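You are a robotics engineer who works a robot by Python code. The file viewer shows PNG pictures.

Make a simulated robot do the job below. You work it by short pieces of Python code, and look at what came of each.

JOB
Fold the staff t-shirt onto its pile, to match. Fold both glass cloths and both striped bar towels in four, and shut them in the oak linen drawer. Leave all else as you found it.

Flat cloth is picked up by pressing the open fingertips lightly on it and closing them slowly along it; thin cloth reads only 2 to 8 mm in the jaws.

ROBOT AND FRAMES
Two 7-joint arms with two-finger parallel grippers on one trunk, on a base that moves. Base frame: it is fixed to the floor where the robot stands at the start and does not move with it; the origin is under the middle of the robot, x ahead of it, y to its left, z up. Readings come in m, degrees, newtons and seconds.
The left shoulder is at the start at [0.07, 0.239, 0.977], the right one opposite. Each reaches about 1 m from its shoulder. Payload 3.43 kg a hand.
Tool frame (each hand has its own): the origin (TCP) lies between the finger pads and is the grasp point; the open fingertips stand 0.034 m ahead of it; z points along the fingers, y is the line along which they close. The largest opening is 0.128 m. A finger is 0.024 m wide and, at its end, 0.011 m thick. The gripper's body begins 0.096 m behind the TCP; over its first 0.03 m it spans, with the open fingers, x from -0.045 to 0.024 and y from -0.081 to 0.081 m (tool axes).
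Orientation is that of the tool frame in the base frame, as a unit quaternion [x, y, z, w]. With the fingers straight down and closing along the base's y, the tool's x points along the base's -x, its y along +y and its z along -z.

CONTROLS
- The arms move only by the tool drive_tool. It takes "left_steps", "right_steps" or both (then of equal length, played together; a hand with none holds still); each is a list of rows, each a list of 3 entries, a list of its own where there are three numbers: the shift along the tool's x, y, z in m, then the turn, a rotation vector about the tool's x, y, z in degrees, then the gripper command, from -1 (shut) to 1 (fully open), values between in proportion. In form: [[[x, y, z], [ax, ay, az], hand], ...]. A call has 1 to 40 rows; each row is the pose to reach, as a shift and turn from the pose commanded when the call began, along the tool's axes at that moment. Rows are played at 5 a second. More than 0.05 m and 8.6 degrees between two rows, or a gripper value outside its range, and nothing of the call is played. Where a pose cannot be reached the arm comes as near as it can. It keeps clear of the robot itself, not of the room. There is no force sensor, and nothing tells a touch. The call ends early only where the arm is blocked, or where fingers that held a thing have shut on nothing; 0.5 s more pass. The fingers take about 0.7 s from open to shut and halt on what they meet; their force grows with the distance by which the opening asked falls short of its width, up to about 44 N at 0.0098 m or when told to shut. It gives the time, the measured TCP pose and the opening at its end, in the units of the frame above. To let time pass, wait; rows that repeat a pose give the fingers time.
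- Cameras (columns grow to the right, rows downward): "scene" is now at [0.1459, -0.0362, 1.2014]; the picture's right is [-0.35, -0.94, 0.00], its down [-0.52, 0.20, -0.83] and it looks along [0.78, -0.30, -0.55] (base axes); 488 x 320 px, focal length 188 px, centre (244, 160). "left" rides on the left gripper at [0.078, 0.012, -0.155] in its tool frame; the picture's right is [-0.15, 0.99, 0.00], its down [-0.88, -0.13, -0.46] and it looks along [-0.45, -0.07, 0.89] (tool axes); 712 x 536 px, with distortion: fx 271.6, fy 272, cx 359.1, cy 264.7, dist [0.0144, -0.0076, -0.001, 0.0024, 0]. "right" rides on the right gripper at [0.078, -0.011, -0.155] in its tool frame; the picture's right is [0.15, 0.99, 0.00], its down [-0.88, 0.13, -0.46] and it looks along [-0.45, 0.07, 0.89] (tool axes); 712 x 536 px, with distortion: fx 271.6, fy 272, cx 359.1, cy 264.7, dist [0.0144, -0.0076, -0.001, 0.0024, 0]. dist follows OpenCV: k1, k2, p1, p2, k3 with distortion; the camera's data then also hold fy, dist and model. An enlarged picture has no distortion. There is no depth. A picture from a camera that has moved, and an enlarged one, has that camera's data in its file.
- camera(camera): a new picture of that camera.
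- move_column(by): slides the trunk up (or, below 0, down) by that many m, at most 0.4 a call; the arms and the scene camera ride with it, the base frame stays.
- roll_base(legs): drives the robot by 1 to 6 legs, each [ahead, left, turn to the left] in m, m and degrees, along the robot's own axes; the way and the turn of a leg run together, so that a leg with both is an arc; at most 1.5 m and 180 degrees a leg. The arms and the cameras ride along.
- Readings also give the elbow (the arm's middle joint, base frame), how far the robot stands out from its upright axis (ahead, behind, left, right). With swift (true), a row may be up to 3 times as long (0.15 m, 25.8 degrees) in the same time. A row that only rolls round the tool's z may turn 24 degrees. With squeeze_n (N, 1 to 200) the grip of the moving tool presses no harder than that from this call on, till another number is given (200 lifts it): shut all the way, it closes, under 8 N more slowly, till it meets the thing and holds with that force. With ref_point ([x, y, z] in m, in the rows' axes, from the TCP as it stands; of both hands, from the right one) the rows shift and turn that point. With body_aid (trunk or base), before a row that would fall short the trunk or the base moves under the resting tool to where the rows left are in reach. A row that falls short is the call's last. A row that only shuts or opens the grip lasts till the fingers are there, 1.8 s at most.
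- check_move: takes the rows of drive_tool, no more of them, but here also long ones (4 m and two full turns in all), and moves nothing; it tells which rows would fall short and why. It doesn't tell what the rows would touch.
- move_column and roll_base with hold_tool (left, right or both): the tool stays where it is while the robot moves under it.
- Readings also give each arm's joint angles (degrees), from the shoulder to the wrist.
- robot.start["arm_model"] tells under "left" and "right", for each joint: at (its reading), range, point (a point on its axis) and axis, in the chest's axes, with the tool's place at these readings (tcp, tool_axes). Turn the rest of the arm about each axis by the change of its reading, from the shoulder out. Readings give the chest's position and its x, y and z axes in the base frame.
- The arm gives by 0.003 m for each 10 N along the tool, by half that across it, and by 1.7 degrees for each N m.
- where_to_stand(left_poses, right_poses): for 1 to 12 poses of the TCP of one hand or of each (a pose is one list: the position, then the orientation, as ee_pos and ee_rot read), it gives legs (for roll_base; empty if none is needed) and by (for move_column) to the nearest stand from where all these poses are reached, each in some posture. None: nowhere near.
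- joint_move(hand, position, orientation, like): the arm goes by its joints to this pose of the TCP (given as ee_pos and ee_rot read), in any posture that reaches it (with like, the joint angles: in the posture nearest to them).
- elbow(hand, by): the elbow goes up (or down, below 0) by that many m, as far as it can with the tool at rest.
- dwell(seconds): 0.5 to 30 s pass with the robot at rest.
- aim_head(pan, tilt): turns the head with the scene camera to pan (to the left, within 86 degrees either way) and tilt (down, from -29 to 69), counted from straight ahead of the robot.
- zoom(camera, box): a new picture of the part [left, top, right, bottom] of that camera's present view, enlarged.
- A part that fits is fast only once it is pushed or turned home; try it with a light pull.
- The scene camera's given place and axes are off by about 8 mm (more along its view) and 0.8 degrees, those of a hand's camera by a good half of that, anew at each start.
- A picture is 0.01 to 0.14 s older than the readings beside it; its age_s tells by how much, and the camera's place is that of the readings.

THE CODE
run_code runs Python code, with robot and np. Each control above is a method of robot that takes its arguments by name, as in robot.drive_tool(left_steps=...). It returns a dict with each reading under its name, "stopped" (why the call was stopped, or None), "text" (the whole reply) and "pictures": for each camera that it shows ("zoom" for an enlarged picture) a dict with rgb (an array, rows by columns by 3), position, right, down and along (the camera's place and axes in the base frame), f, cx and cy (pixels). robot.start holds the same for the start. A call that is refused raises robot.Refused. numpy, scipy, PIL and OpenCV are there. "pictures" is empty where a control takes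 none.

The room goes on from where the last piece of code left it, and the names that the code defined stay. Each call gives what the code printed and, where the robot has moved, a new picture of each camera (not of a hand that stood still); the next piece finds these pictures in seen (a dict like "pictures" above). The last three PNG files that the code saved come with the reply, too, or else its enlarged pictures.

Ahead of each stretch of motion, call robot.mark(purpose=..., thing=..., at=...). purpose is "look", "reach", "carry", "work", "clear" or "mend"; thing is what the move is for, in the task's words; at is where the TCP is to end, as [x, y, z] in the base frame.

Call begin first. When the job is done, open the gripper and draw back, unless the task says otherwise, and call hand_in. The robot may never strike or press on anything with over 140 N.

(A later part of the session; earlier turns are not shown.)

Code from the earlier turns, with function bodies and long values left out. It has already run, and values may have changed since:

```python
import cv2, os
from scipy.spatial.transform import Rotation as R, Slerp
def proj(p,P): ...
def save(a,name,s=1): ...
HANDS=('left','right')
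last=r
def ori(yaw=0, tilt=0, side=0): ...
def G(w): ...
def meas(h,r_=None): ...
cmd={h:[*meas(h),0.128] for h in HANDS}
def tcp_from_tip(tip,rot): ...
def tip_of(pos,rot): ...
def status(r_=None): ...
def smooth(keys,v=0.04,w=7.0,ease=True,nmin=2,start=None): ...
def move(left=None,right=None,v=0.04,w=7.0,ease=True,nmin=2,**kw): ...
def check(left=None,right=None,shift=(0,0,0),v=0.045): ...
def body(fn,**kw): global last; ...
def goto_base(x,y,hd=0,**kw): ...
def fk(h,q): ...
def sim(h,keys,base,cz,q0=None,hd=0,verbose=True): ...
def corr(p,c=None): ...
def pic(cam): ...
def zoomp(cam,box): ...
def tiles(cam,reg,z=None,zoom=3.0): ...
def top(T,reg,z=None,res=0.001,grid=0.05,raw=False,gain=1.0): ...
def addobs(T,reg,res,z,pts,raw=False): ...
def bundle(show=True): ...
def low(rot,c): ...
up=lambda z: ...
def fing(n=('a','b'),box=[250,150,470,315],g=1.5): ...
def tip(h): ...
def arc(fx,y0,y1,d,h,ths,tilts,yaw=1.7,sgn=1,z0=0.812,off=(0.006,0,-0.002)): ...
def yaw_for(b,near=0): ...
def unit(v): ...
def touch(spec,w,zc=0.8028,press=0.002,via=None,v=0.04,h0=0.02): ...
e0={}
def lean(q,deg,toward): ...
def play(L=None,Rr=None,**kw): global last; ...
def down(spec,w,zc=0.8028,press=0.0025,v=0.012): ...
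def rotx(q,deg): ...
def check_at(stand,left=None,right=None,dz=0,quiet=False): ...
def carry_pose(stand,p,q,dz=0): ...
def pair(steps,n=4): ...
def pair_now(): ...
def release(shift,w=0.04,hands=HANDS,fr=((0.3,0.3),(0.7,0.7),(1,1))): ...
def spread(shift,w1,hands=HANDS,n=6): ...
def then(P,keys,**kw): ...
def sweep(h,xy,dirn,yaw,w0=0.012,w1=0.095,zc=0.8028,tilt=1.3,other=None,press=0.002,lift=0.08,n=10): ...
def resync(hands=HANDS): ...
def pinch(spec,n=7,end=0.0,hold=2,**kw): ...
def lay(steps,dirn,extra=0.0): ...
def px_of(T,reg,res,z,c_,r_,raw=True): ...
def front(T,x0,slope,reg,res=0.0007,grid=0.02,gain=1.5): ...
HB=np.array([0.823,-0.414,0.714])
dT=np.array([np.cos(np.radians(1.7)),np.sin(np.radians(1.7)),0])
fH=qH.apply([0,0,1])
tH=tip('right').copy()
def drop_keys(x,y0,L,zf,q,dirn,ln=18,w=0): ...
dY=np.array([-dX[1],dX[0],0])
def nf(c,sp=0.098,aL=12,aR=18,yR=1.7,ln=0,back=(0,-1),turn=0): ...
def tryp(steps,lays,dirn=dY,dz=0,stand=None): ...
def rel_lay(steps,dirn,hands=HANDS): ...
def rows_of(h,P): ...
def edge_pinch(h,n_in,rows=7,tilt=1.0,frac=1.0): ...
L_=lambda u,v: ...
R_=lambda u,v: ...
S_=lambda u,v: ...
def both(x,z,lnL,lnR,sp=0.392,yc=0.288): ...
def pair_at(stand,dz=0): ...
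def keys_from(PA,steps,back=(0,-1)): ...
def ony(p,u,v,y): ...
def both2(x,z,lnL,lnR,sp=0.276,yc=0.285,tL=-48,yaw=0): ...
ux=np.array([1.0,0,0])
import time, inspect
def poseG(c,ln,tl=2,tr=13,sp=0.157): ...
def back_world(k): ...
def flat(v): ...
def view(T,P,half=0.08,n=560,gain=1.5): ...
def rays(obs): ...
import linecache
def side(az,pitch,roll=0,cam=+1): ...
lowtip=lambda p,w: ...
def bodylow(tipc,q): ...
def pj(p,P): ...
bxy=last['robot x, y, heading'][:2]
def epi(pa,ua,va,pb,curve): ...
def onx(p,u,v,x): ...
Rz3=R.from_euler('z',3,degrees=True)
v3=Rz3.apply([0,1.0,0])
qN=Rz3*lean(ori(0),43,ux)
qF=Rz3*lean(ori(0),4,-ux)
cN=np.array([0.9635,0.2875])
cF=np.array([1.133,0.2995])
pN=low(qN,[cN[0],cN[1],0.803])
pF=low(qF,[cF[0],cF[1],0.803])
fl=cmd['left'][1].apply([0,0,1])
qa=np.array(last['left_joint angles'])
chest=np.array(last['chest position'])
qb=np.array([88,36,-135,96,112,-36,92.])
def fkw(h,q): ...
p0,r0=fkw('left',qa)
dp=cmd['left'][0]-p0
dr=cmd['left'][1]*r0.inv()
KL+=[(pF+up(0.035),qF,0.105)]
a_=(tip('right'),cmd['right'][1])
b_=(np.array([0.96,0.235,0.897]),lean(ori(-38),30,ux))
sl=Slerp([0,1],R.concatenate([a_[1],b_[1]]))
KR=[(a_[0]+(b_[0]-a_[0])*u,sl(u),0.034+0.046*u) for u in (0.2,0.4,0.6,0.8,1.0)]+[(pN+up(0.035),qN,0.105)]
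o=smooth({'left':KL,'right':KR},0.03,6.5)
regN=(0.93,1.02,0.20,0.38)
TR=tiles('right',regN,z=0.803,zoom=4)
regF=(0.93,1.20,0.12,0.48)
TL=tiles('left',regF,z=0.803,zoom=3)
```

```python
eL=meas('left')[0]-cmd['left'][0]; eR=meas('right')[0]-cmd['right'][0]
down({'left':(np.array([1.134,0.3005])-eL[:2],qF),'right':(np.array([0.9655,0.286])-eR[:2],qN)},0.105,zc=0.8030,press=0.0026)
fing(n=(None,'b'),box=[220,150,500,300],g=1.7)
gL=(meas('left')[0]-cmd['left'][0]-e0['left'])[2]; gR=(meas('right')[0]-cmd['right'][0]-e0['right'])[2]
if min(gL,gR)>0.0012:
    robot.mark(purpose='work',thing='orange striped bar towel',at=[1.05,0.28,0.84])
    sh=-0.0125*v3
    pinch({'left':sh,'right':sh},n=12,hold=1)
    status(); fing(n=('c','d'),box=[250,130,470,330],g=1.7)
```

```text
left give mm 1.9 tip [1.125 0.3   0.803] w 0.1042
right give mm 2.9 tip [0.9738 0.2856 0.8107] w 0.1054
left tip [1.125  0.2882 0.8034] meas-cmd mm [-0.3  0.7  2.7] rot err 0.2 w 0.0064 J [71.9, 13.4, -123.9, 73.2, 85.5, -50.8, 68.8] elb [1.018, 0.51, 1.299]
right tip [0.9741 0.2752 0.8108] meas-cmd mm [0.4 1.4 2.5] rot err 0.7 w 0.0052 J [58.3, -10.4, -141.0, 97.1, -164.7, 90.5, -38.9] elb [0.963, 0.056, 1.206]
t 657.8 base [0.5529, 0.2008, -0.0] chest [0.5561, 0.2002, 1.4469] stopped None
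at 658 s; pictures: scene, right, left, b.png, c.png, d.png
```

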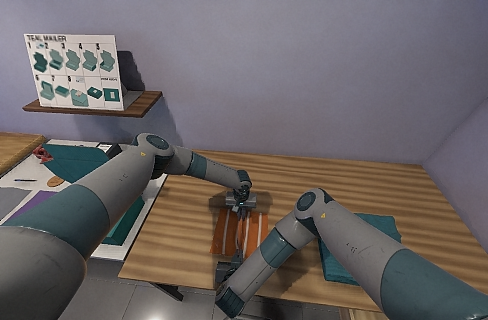

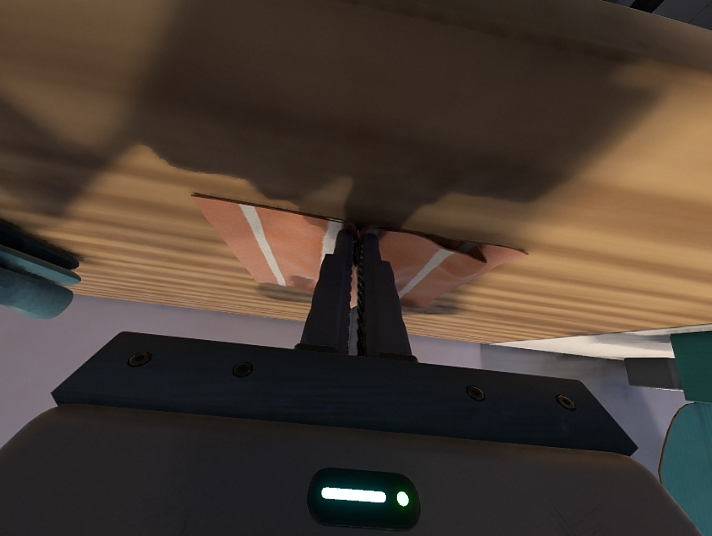

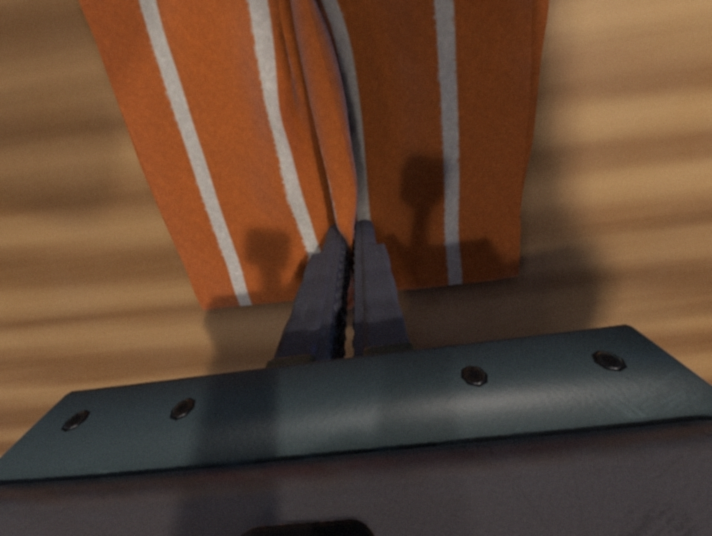

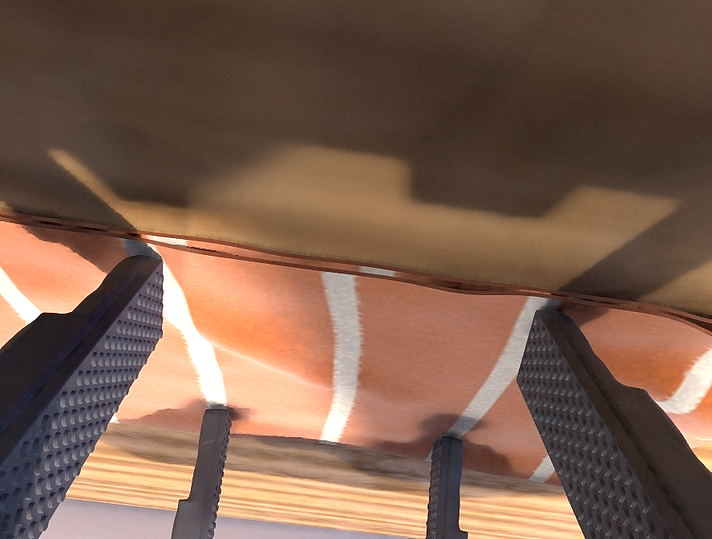

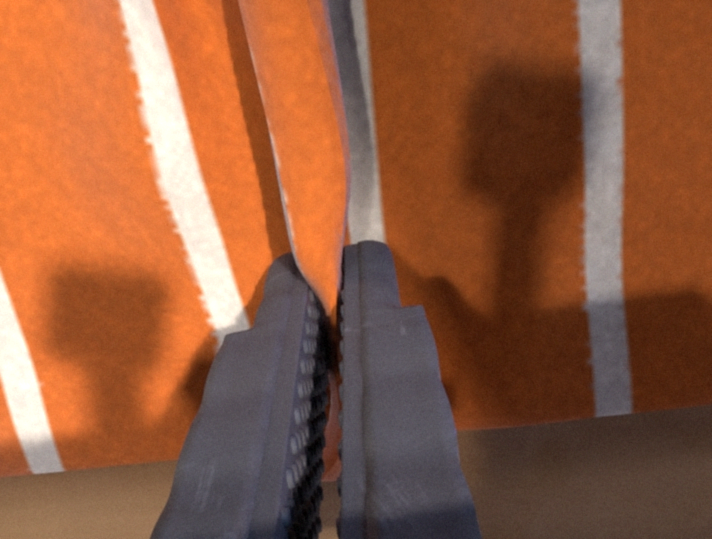

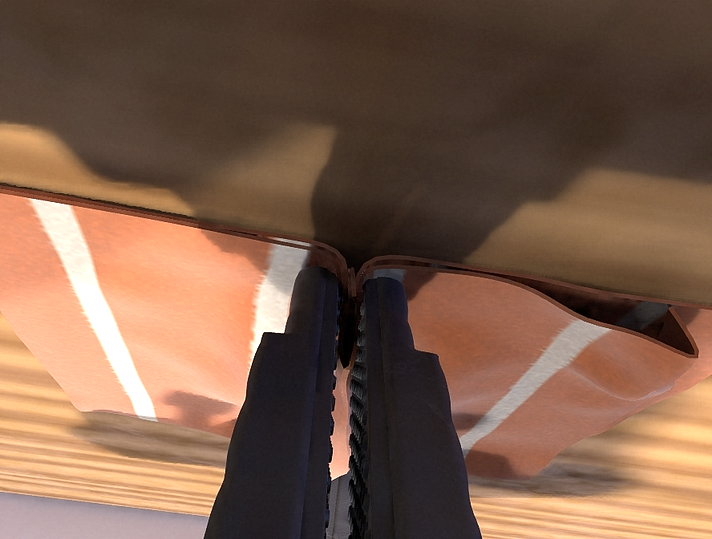

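```python
tl,tr=tip('left'),tip('right'); print(np.linalg.norm((tl-tr)[:2]))
KL=[(tl+[0,-0.005,0.07],qF,0),(tl+[0.03,-0.05,0.17],qF,0),(tl+[0.06,-0.10,0.24],qF,0)]
KR=[(tr+[0,-0.005,0.07],qN,0),(tr+[0.028,-0.05,0.166],Rz3*lean(ori(0),33,ux),0),(tr+[0.056,-0.10,0.234],Rz3*lean(ori(0),24,ux),0)]
t=check(KL,KR)
if 'every row' in t:
    robot.mark(purpose='work',thing='orange striped bar towel',at=[1.1,0.18,1.07])
    move(left=KL,right=KR,v=0.025,w=5); status(); print(pair_now()); time.sleep(2)
    fing(box=[230,60,490,330],g=1.7)
    p=pic('scene'); uv=proj(corr(p),[tip('right')-up(0.04)])[0]; print(uv)
    z=zoomp('scene',[uv[0]-45,uv[1]-35,uv[0]+45,uv[1]+25]); save(np.clip(z['rgb']*1.7,0,255),'c.png',2)
```

```text
0.15246061139079561
every row is in reach
left tip [1.1837 0.1858 1.0422] meas-cmd mm [-1.5 -1.6  1.5] rot err 0.2 w 0.0039 J [90.9, 7.5, -113.5, 77.1, 100.2, -68.8, 69.6] elb [1.05, 0.464, 1.441]
right tip [1.0317 0.1736 1.0445] meas-cmd mm [ 2.  -0.1  2.3] rot err 0.6 w 0.0052 J [90.6, 12.8, -120.6, 129.9, -132.2, 79.9, -55.3] elb [1.045, -0.109, 1.435]
t 661.0 base [0.5529, 0.2008, -0.0] chest [0.5577, 0.1987, 1.447] stopped None
(array([1.1077, 0.1797, 1.0433]), np.float64(4.612173240132573), np.float64(0.15249750480063826))
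[267.7976 221.656 ]
at 661 s; pictures: scene, right, left, a.png, b.png, c.png
```

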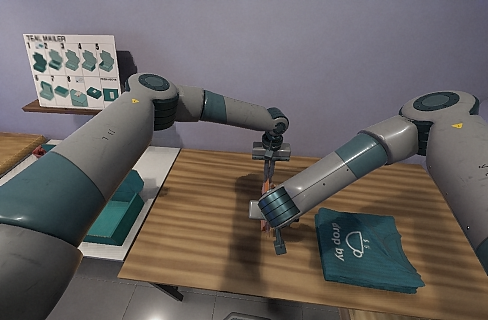

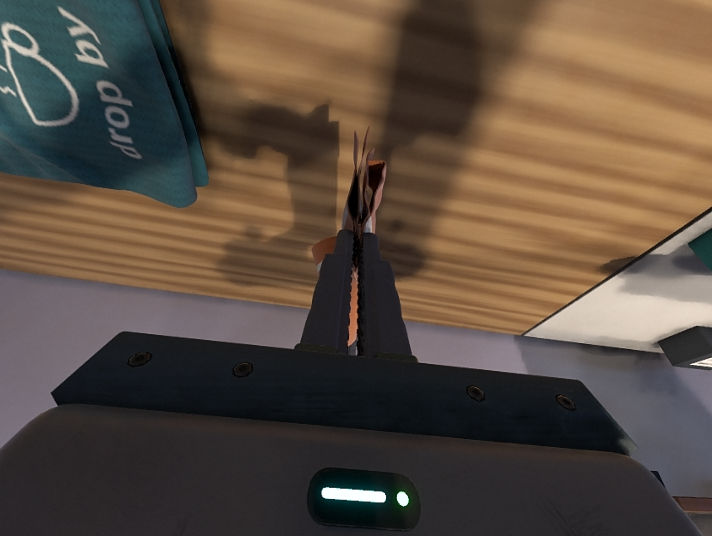

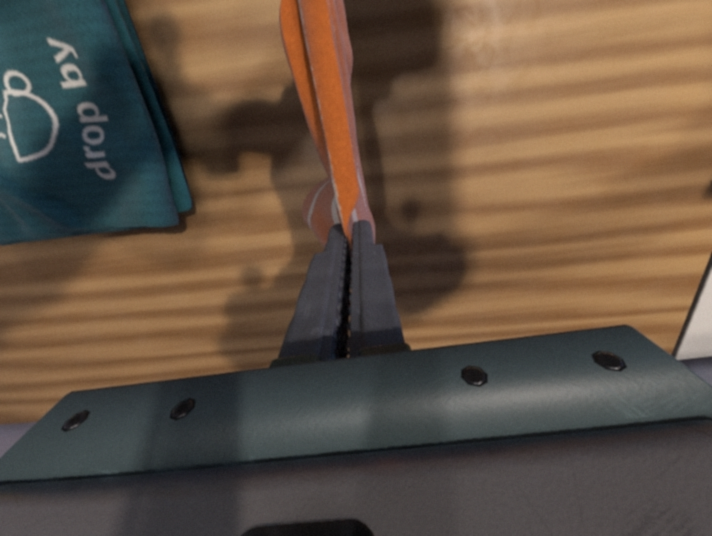

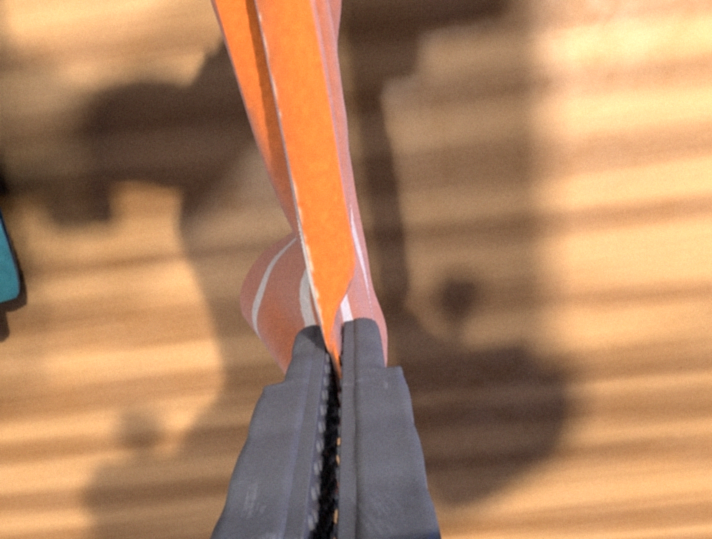

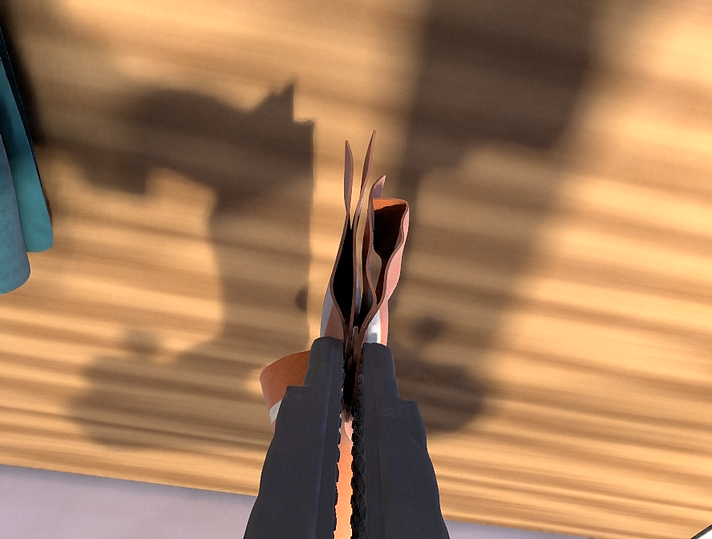

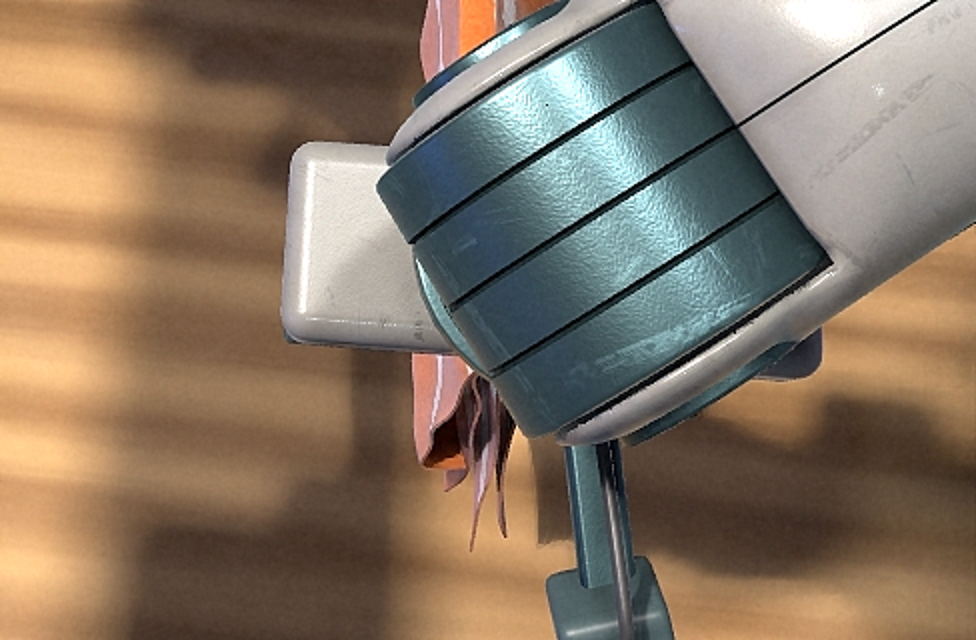

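```python
st=(0.395,0.005,-48); dz=1.225-1.447
sp_now=np.linalg.norm((tip('left')-tip('right'))[:2]); print(sp_now); spG=0.154
a0,b0=poseG((0.714,-0.58,0.85),0,2,14,spG)
pL=carry_pose(st,a0[0],a0[1],dz); pR=carry_pose(st,b0[0],b0[1],dz)
c0=(tip('left')+tip('right'))/2; c1=(pL[0]+pR[0])/2
ang=np.degrees(np.arctan2(*(pL[0]-pR[0])[[1,0]])); ang0=np.degrees(np.arctan2(*(tip('left')-tip('right'))[[1,0]])); print(c0,c1,ang0,ang)
KLp=[];KRp=[]
for f in np.linspace(0,1,7)[1:]:
    c=c0+(c1-c0)*f; t=ang0+(ang-ang0)*f; Rt=R.from_euler('z',t,degrees=True); Rq=R.from_euler('z',3+(ang-3)*f,degrees=True); s_=sp_now+(spG-sp_now)*f
    KLp.append((c+Rt.apply([s_/2,0,0]),Rq*lean(ori(0),4+(2-4)*f,(-1,0)),0))
    KRp.append((c-Rt.apply([s_/2,0,0]),Rq*lean(ori(0),24+(14-24)*f,(1,0)),0))
t=check(KLp,KRp)
if 'every row' in t:
    robot.mark(purpose='carry',thing='orange striped bar towel',at=[0.79,-0.46,0.735])
    if move(KLp,KRp,v=0.03,w=6):
        goto_base(*st); body(robot.aim_head,pan=0,tilt=55); status(); print(pair_now())
        time.sleep(1.5)
        z=zoomp('scene',[235,95,335,195]); save(np.clip(z['rgb']*1.4,0,255),'z.png',2)
```

```text
0.1564448931334655
[1.1074 0.1805 1.0414] [1.2011 0.0464 1.072 ] 5.01574507034383 49.700000000000074
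every row is in reach
left tip [ 0.7893 -0.5821  1.0732] meas-cmd mm [-2.5 -2.1  2. ] rot err 0.1 w 0.0039 J [90.9, -6.2, -113.2, 52.4, 107.2, -71.6, 105.5] elb [0.843, -0.255, 1.441]
right tip [ 0.6389 -0.5853  1.0742] meas-cmd mm [ 0.2 -1.2  3.2] rot err 0.3 w 0.005 J [102.7, 43.1, -126.0, 110.7, -96.1, 47.5, -162.1] elb [0.277, -0.636, 1.501]
t 668.3 base [0.3926, 0.0029, -47.8] chest [0.3952, -0.0046, 1.4469] stopped None
(array([ 0.7141, -0.5837,  1.0737]), np.float64(1.2380868206115094), np.float64(0.1504526043585768))
at 668 s; pictures: scene, right, left, z.png
```

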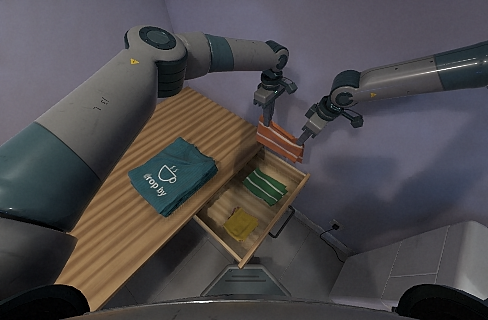

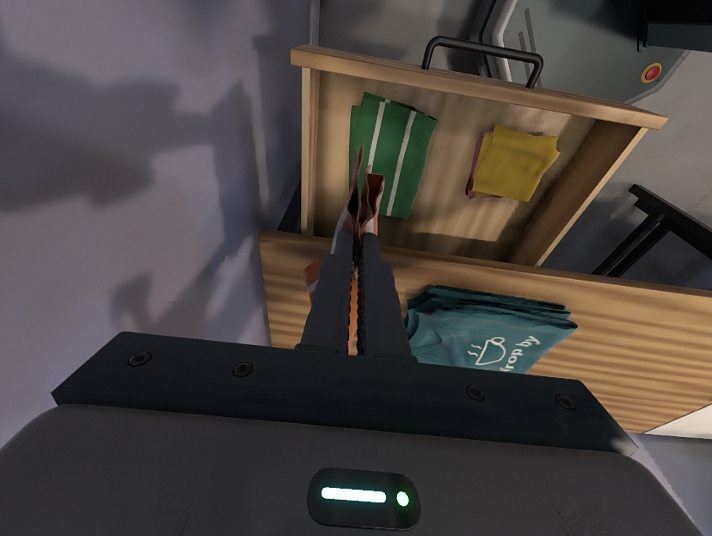

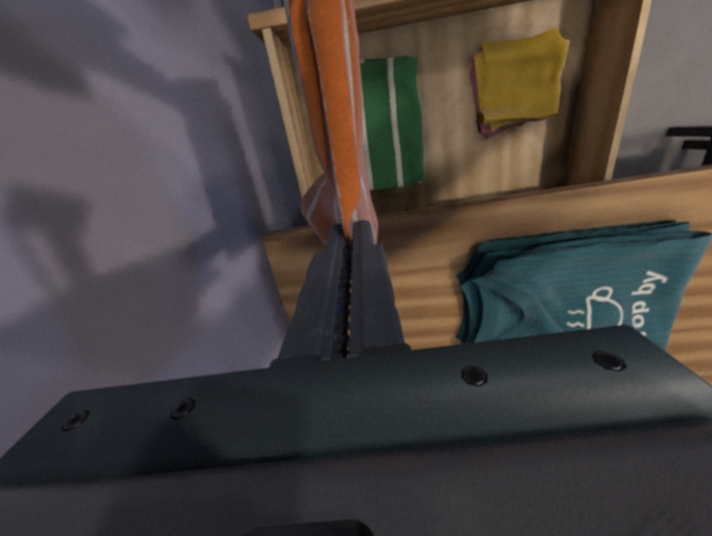

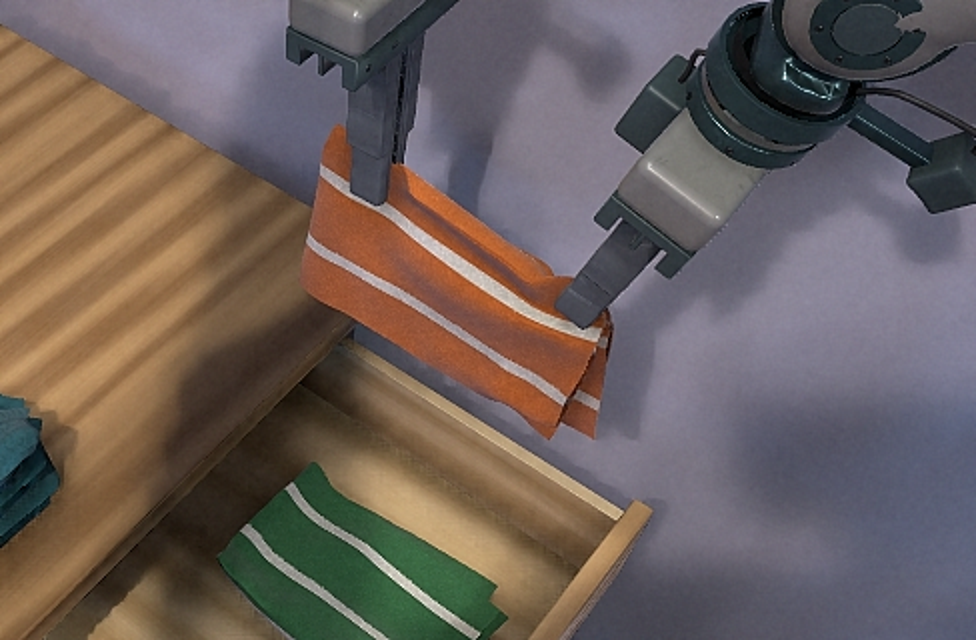

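```python
reg=(0.57,0.89,-0.66,-0.38)
Ts=tiles('scene',reg,0.68,5); Tr=tiles('right',reg,0.68,4); Tl=tiles('left',reg,0.68,4)
save(np.hstack([top(T_,reg,0.68,0.0005,0.02,gain=1.7) for T_ in (Ts,Tr,Tl)]),'a.png')
for T_ in (Ts,Tr,Tl): print(T_[0]['position'])
```

```text
[ 0.4814 -0.1006  1.6376]
[ 0.5175 -0.6005  1.239 ]
[ 0.7176 -0.5741  1.2646]
at 668 s; pictures: a.png
```

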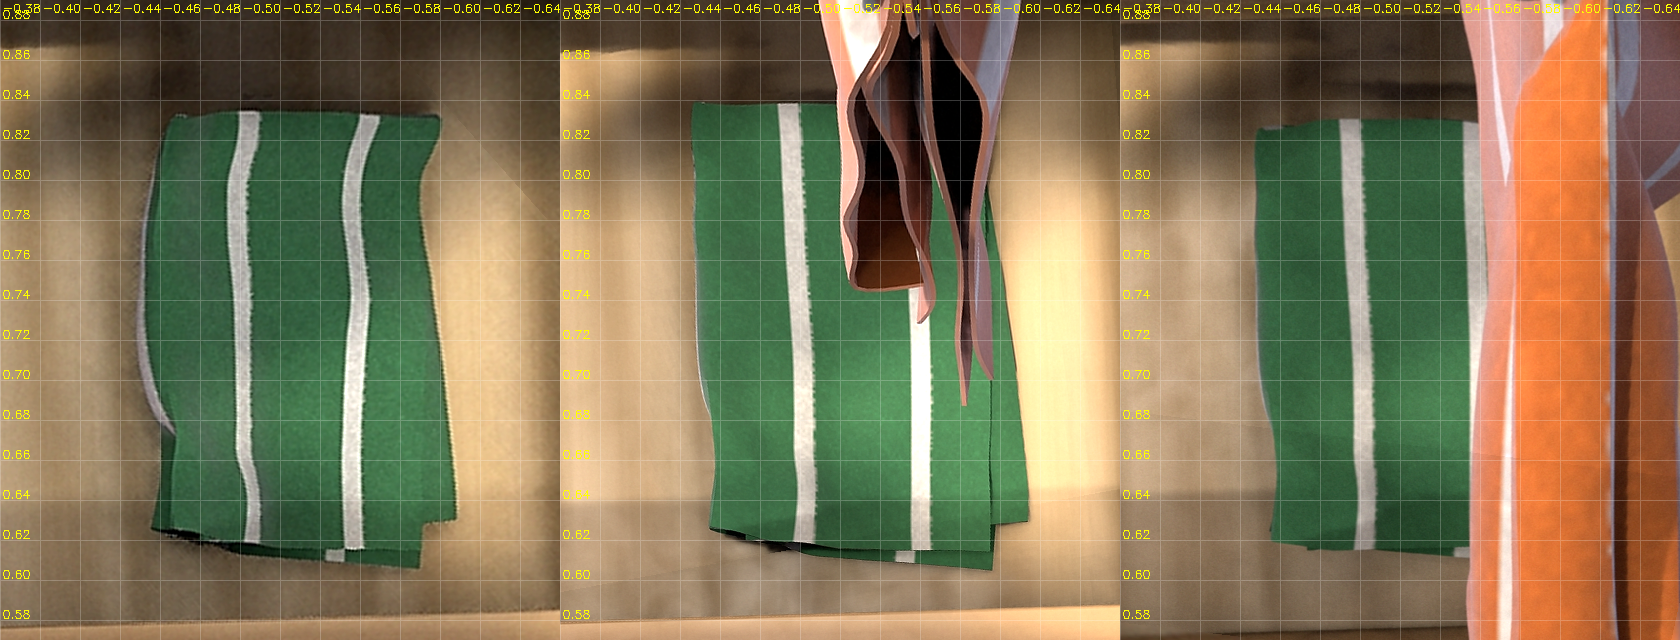

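```python
body(robot.move_column,by=-0.222)
status()
eL=np.array([-0.002,-0.001,0.002]); eR=np.array([0.001,-0.001,0.003])
steps=[((0.715,-0.59,0.803),0),((0.7148,-0.578,0.779),7),((0.714,-0.553,0.760),14),((0.7135,-0.525,0.740),19),((0.713,-0.498,0.722),22),((0.7125,-0.474,0.709),24)]
KL=[(poseG(c,l,2,14,0.152)[0][0]-eL,poseG(c,l,2,14,0.152)[0][1],0) for c,l in steps]
KR=[(poseG(c,l,2,14,0.152)[1][0]-eR,poseG(c,l,2,14,0.152)[1][1],0) for c,l in steps]
t=check(KL,KR)
if 'every row' in t:
    ok=move(KL,KR,v=0.016,w=4)
    status()
    z=zoomp('scene',[205,130,325,225]); save(np.clip(z['rgb']*1.3,0,255),'z.png',2)
```

```text
left tip [ 0.789  -0.5815  0.8519] meas-cmd mm [-2.5 -2.1  2. ] rot err 0.1 w 0.0039 J [90.8, -6.3, -113.0, 52.2, 107.1, -71.8, 105.4] elb [0.843, -0.255, 1.219]
right tip [ 0.6389 -0.5852  0.8529] meas-cmd mm [ 0.2 -1.2  3.2] rot err 0.3 w 0.005 J [102.8, 43.1, -126.1, 110.6, -95.8, 47.4, -162.3] elb [0.278, -0.636, 1.28]
t 671.9 base [0.3926, 0.0029, -47.8] chest [0.3947, -0.0036, 1.2249] stopped None
every row is in reach
left tip [ 0.7884 -0.4727  0.7086] meas-cmd mm [-2.1 -2.2  1.7] rot err 0.4 w 0.0039 J [79.9, 16.8, -119.1, 95.0, 53.2, -43.0, 148.2] elb [0.962, -0.129, 1.136]
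right tip [ 0.6375 -0.4761  0.7086] meas-cmd mm [ 1.9 -0.7  2.6] rot err 0.2 w 0.005 J [77.2, 26.2, -125.8, 121.2, -150.2, 77.6, -116.4] elb [0.395, -0.605, 1.1189]
t 675.5 base [0.3926, 0.0029, -47.8] chest [0.3955, -0.0022, 1.2244] stopped None
at 676 s; pictures: scene, right, left, z.png
```

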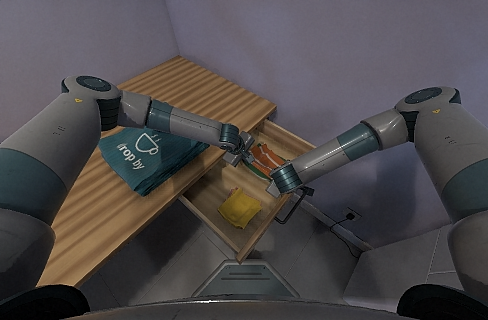

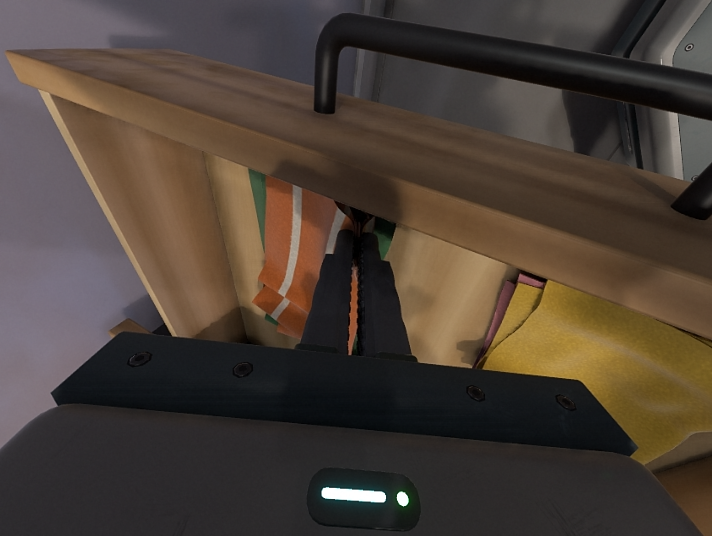

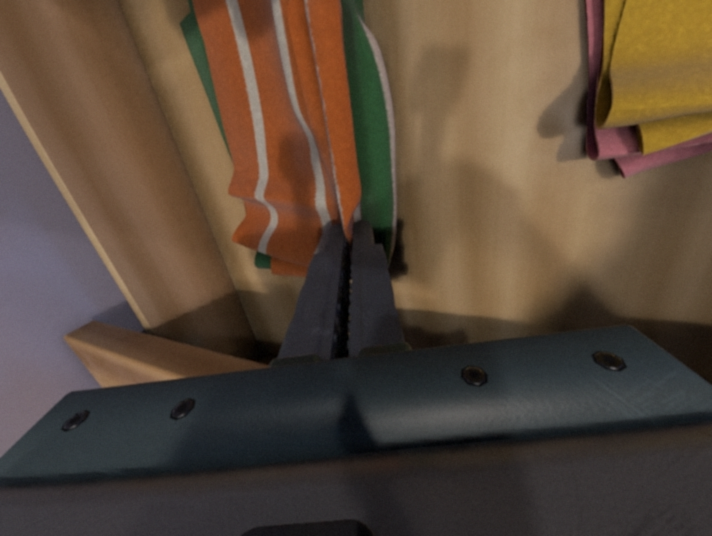

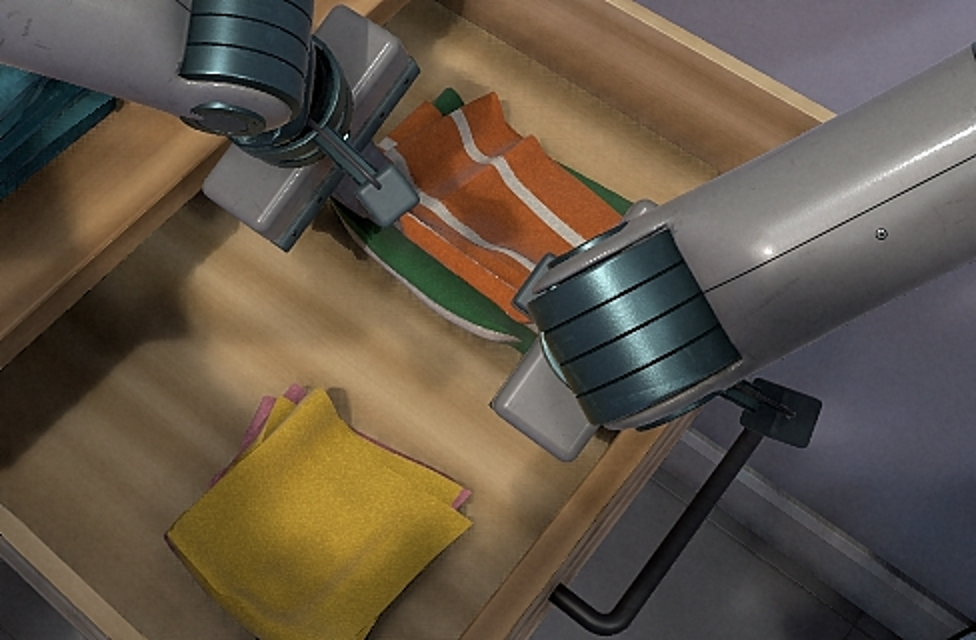

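```python
robot.mark(purpose='clear',thing='orange striped bar towel',at=[0.785,-0.39,0.81])
K=rel_lay([(0.003,0.001,-1,0.010),(0.008,0.003,-3,0.022),(0.016,0.006,-6,0.028),(0.028,0.009,-10,0.030),(0.044,0.010,-14,0.030),(0.062,0.012,-18,0.030),(0.078,0.03,-22,0.03),(0.082,0.065,-24,0.03)],dY)
t=check(K['left'],K['right'])
if 'every row' in t:
    ok=move(v=0.009,w=3,**K)
    status()
    time.sleep(1)
    z=zoomp('scene',[205,130,325,225]); save(np.clip(z['rgb']*1.3,0,255),'z.png',2)
    reg=(0.57,0.89,-0.66,-0.38)
    Tr=tiles('right',reg,0.695,2.5); Tl=tiles('left',reg,0.695,2.5)
    save(np.hstack([top(T_,reg,0.695,0.0005,0.02,gain=1.6) for T_ in (Tr,Tl)]),'a.png')
```

```text
every row is in reach
left tip [ 0.7874 -0.3895  0.7731] meas-cmd mm [-0.6 -0.6  1.1] rot err 0.3 w 0.0283 J [91.1, 15.2, -120.5, 98.2, 87.6, -58.5, 132.8] elb [0.962, -0.145, 1.216]
right tip [ 0.6352 -0.3945  0.7734] meas-cmd mm [ 2.  -1.1  2.4] rot err 0.6 w 0.0281 J [83.7, 32.3, -117.8, 128.3, -127.8, 61.9, -122.0] elb [0.359, -0.625, 1.167]
t 680.0 base [0.3926, 0.0029, -47.8] chest [0.3954, -0.0022, 1.2235] stopped None
at 680 s; pictures: scene, right, left, z.png, a.png
```

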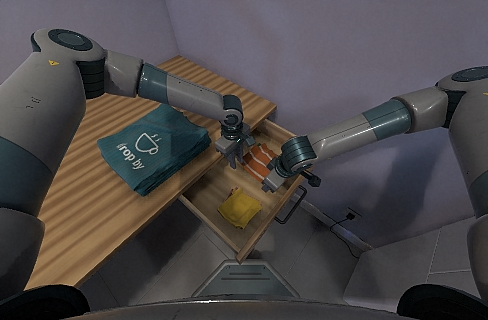

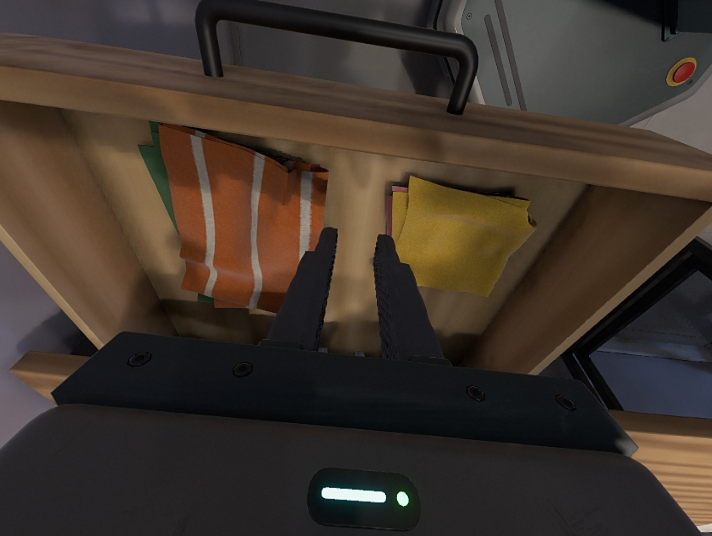

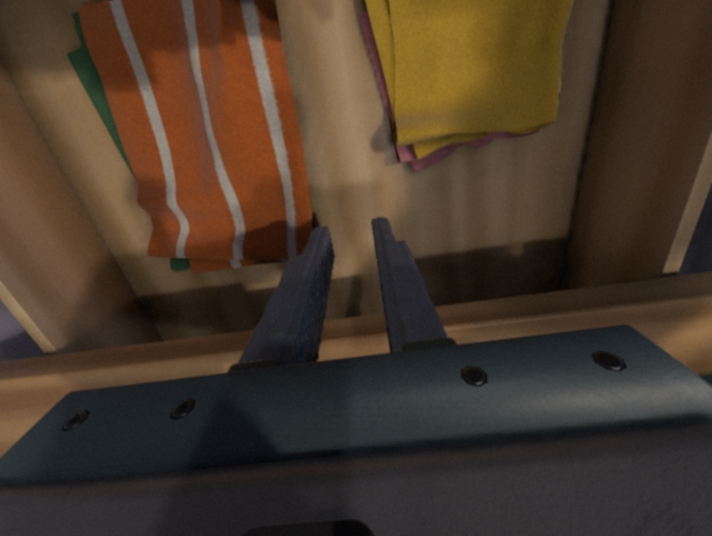

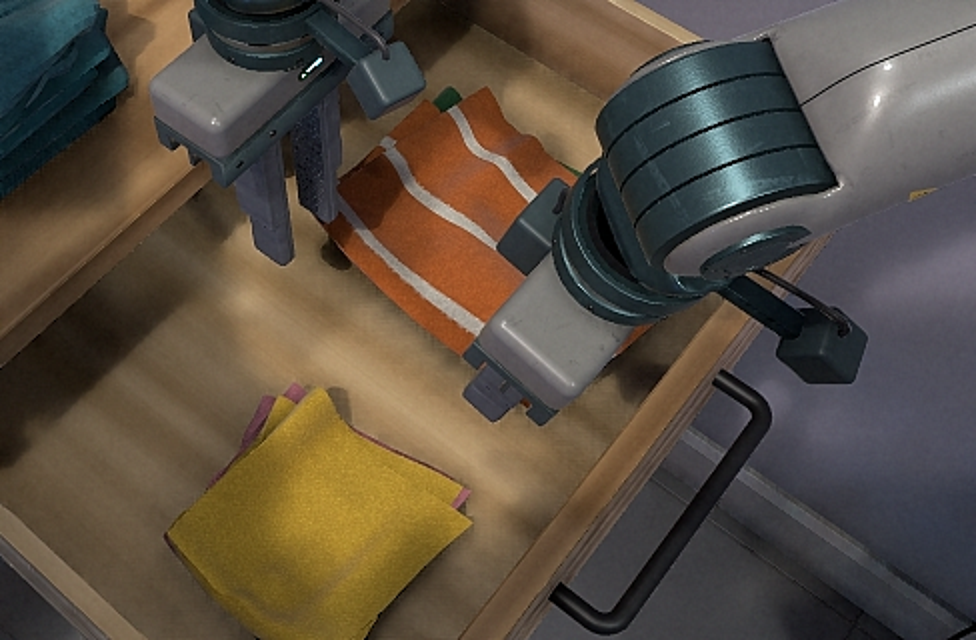

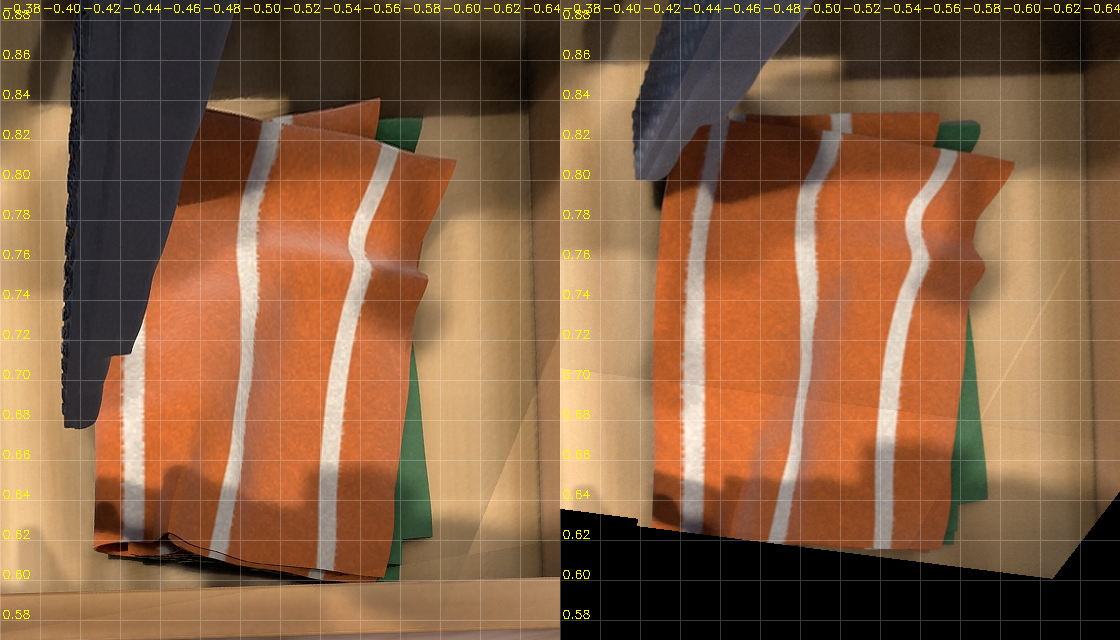

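```python
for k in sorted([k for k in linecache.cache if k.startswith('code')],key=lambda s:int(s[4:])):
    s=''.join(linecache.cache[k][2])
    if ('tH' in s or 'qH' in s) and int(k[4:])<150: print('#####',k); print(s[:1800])
print(tH,fH,HB)
regH=(0.47,0.61,-0.55,-0.29)
Ts=tiles('scene',regH,0.714,6); Tr=tiles('right',regH,0.714,2.5)
save(np.vstack([top(T_,regH,0.714,0.0003,0.01,gain=1.8) for T_ in (Ts,Tr)]),'a.png')
```

```text
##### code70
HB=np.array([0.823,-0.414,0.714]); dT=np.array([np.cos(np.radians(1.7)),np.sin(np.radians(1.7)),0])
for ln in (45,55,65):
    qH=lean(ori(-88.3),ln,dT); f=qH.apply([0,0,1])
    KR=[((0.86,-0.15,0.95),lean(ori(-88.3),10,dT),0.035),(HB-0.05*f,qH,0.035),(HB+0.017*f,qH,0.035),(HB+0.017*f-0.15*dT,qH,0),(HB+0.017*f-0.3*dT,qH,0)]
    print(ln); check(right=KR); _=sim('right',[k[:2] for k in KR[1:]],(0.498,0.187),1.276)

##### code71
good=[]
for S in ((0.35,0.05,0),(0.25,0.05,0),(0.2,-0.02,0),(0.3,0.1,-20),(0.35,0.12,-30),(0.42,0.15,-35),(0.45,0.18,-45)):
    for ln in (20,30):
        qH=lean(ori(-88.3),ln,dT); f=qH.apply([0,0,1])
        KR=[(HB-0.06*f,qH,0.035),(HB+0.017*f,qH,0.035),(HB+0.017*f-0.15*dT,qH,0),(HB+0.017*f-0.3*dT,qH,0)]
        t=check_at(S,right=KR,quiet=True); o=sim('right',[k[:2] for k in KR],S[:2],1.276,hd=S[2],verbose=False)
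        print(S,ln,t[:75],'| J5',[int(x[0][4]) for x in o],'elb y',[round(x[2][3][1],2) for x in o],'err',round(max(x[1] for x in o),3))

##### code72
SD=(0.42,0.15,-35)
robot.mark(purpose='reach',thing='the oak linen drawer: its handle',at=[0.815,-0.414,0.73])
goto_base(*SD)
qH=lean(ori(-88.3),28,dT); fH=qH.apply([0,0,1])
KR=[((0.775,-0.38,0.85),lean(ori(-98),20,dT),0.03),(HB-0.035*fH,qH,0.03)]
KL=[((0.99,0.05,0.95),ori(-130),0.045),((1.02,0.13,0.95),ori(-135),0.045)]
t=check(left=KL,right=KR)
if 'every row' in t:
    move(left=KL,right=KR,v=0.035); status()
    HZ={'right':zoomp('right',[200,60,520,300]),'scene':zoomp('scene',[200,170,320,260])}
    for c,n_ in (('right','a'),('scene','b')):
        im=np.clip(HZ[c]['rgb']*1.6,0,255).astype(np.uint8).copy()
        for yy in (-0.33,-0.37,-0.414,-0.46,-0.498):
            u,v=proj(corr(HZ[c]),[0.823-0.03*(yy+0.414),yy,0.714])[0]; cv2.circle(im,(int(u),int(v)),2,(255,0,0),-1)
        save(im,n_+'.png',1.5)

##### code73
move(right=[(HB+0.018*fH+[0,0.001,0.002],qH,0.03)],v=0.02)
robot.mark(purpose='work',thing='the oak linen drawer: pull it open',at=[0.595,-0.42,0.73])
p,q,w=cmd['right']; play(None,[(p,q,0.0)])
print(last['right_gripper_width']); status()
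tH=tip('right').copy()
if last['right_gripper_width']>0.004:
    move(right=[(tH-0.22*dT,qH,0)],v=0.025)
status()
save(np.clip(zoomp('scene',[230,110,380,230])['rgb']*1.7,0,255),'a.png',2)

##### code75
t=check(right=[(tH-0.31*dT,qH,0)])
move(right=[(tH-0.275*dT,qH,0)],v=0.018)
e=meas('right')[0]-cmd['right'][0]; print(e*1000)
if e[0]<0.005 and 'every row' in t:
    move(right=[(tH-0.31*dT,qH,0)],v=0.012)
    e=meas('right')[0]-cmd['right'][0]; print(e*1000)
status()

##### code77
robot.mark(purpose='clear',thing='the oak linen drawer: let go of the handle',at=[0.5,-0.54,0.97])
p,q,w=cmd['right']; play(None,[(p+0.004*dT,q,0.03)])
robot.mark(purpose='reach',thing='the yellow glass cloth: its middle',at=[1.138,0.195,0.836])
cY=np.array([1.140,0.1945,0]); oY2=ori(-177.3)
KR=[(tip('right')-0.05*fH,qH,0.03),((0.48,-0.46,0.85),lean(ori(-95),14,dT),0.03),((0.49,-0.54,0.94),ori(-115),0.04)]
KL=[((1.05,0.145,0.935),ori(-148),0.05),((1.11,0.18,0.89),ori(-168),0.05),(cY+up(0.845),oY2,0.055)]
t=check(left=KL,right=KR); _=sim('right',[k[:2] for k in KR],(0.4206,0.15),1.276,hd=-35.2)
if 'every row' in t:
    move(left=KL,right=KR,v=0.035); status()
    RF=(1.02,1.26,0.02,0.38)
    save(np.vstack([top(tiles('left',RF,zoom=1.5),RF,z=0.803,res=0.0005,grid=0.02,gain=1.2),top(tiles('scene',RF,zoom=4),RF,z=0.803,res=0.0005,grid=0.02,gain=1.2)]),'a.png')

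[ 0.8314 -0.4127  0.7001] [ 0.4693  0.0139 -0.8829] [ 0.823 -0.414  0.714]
at 680 s; pictures: a.png
```

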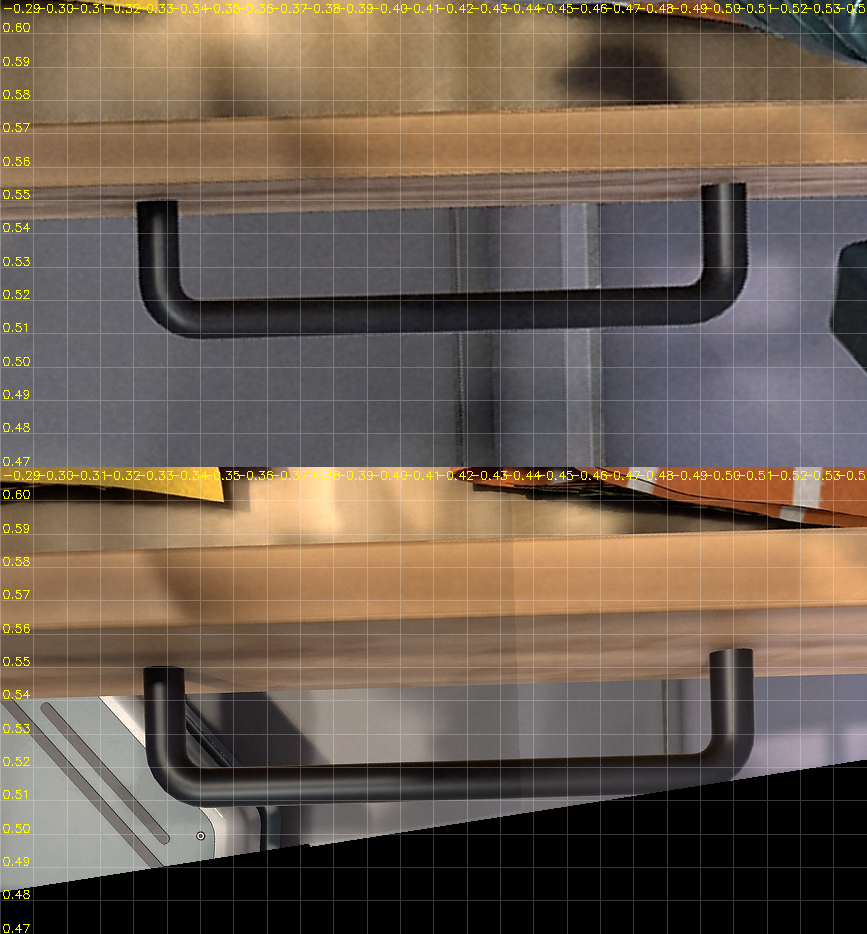

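```python
HO=np.array([0.5158,-0.4135,0.714]); qH=lean(ori(-88.3),28,dT); fH=qH.apply([0,0,1])
tl,tr=tip('left'),tip('right')
KR=[((0.615,-0.40,0.815),lean(ori(-15),15,dT),0.03),((0.545,-0.41,0.815),lean(ori(-58),21,dT),0.03),(HO-0.06*fH,lean(ori(-86),27,dT),0.03),(HO-0.022*fH,qH,0.03)]
KL=[(tl+[0,0.02,0.06],cmd['left'][1],0.035),((0.79,-0.29,0.92),ori(-12),0.05),((0.80,-0.19,0.985),ori(-30),0.07),((0.805,-0.14,1.0),ori(-40),0.08)]
end=[(HO+0.018*fH+up(0.002),qH,0.03),(HO+0.018*fH+0.15*dT,qH,0),(HO+0.018*fH+0.307*dT,qH,0)]
t=check(KL+[KL[-1]]*3,KR+end)
bxy=last['robot x, y, heading'][:2]; hd=last['robot x, y, heading'][2]
s_=sim('right',[k[:2] for k in KR+end],bxy,1.2235,hd=hd); s_=sim('left',[k[:2] for k in KL],bxy,1.2235,hd=hd)
if 'every row' in t:
    robot.mark(purpose='reach',thing='the oak linen drawer: its handle',at=[float(x) for x in tcp_from_tip(HO+0.018*fH,qH)])
    move(KL,KR,v=0.035,w=7); status()
    zr=zoomp('right',[230,130,490,325]); im=np.clip(zr['rgb']*1.8,0,255).astype(np.uint8).copy()
    for yy in (-0.05,-0.025,0,0.025,0.05):
        u,v=proj(corr(zr),HO+yy*dY)[0]; cv2.circle(im,(int(u),int(v)),2,(255,0,0),-1)
    save(im,'a.png',1.3)
    z=zoomp('scene',[205,130,325,245]); save(np.clip(z['rgb']*1.4,0,255),'z.png',2)
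```

```text
every row is in reach
right [ 0.615 -0.4    0.815] err 0.000 [  84.   39. -113.  134. -125.   65. -109.] elb [ 0.32 -0.63  1.18]
right [ 0.545 -0.41   0.815] err 0.014 [  63.   56.  -94.  142. -134.   71.  -78.] elb [ 0.18 -0.61  1.1 ]
right [ 0.488 -0.414  0.767] err 0.012 [  31.   67.  -73.  142. -146.   61.  -63.] elb [ 0.06 -0.55  1.06]
right [ 0.505 -0.414  0.733] err 0.000 [  27.   63.  -71.  138. -149.   59.  -62.] elb [ 0.07 -0.54  1.03]
right [ 0.524 -0.413  0.7  ] err 0.000 [  24.   58.  -71.  133. -151.   58.  -64.] elb [ 0.08 -0.53  1.  ]
right [ 0.674 -0.409  0.698] err 0.000 [  36.   39.  -72.  119. -146.   67.  -65.] elb [ 0.23 -0.53  0.94]
right [ 0.831 -0.404  0.698] err 0.000 [  44.   20.  -72.   97. -142.   67.  -69.] elb [ 0.38 -0.51  0.94]
left [ 0.788 -0.369  0.832] err 0.000 [  96.   18. -118.  104.   91.  -62.  134.] elb [ 0.98 -0.13  1.25]
left [ 0.79 -0.29  0.92] err 0.000 [ 106.   27. -116.  122.   93.  -67.  127.] elb [ 1.   -0.06  1.32]
left [ 0.8   -0.19   0.985] err 0.000 [ 114.   40. -113.  137.   98.  -72.  110.] elb [1.02 0.04 1.35]
left [ 0.805 -0.14   1.   ] err 0.011 [ 109.   49. -103.  142.   99.  -81.  100.] elb [1.04 0.1  1.32]
ENDED EARLY None ['time: 683.7', 'right hand out of reach, approached as far as the arm can: row 12 (row 12: joint 4 at its end (1 is at the shoulder); short by 0.02 m and 6.0 degrees)', "left joints allow a turn about the tool's z of: [290.0, -50.0]", "right joints allow a turn about the tool's z of: [290.0, -130.0]"]
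left tip [ 0.7921 -0.2549  0.9496] meas-cmd mm [0. 0. 2.] rot err 0.0 w 0.0582 J [110.2, 31.8, -115.4, 128.4, 94.7, -68.3, 120.6] elb [1.008, -0.023, 1.343]
right tip [ 0.5355 -0.4119  0.8139] meas-cmd mm [0. 0. 2.] rot err 0.0 w 0.0281 J [71.3, 56.4, -105.0, 144.3, -137.4, 65.5, -67.8] elb [0.175, -0.621, 1.133]
t 683.7 base [0.3926, 0.0029, -47.8] chest [0.3946, -0.0016, 1.2249] stopped None
at 684 s; pictures: scene, right, left, a.png, z.png
```

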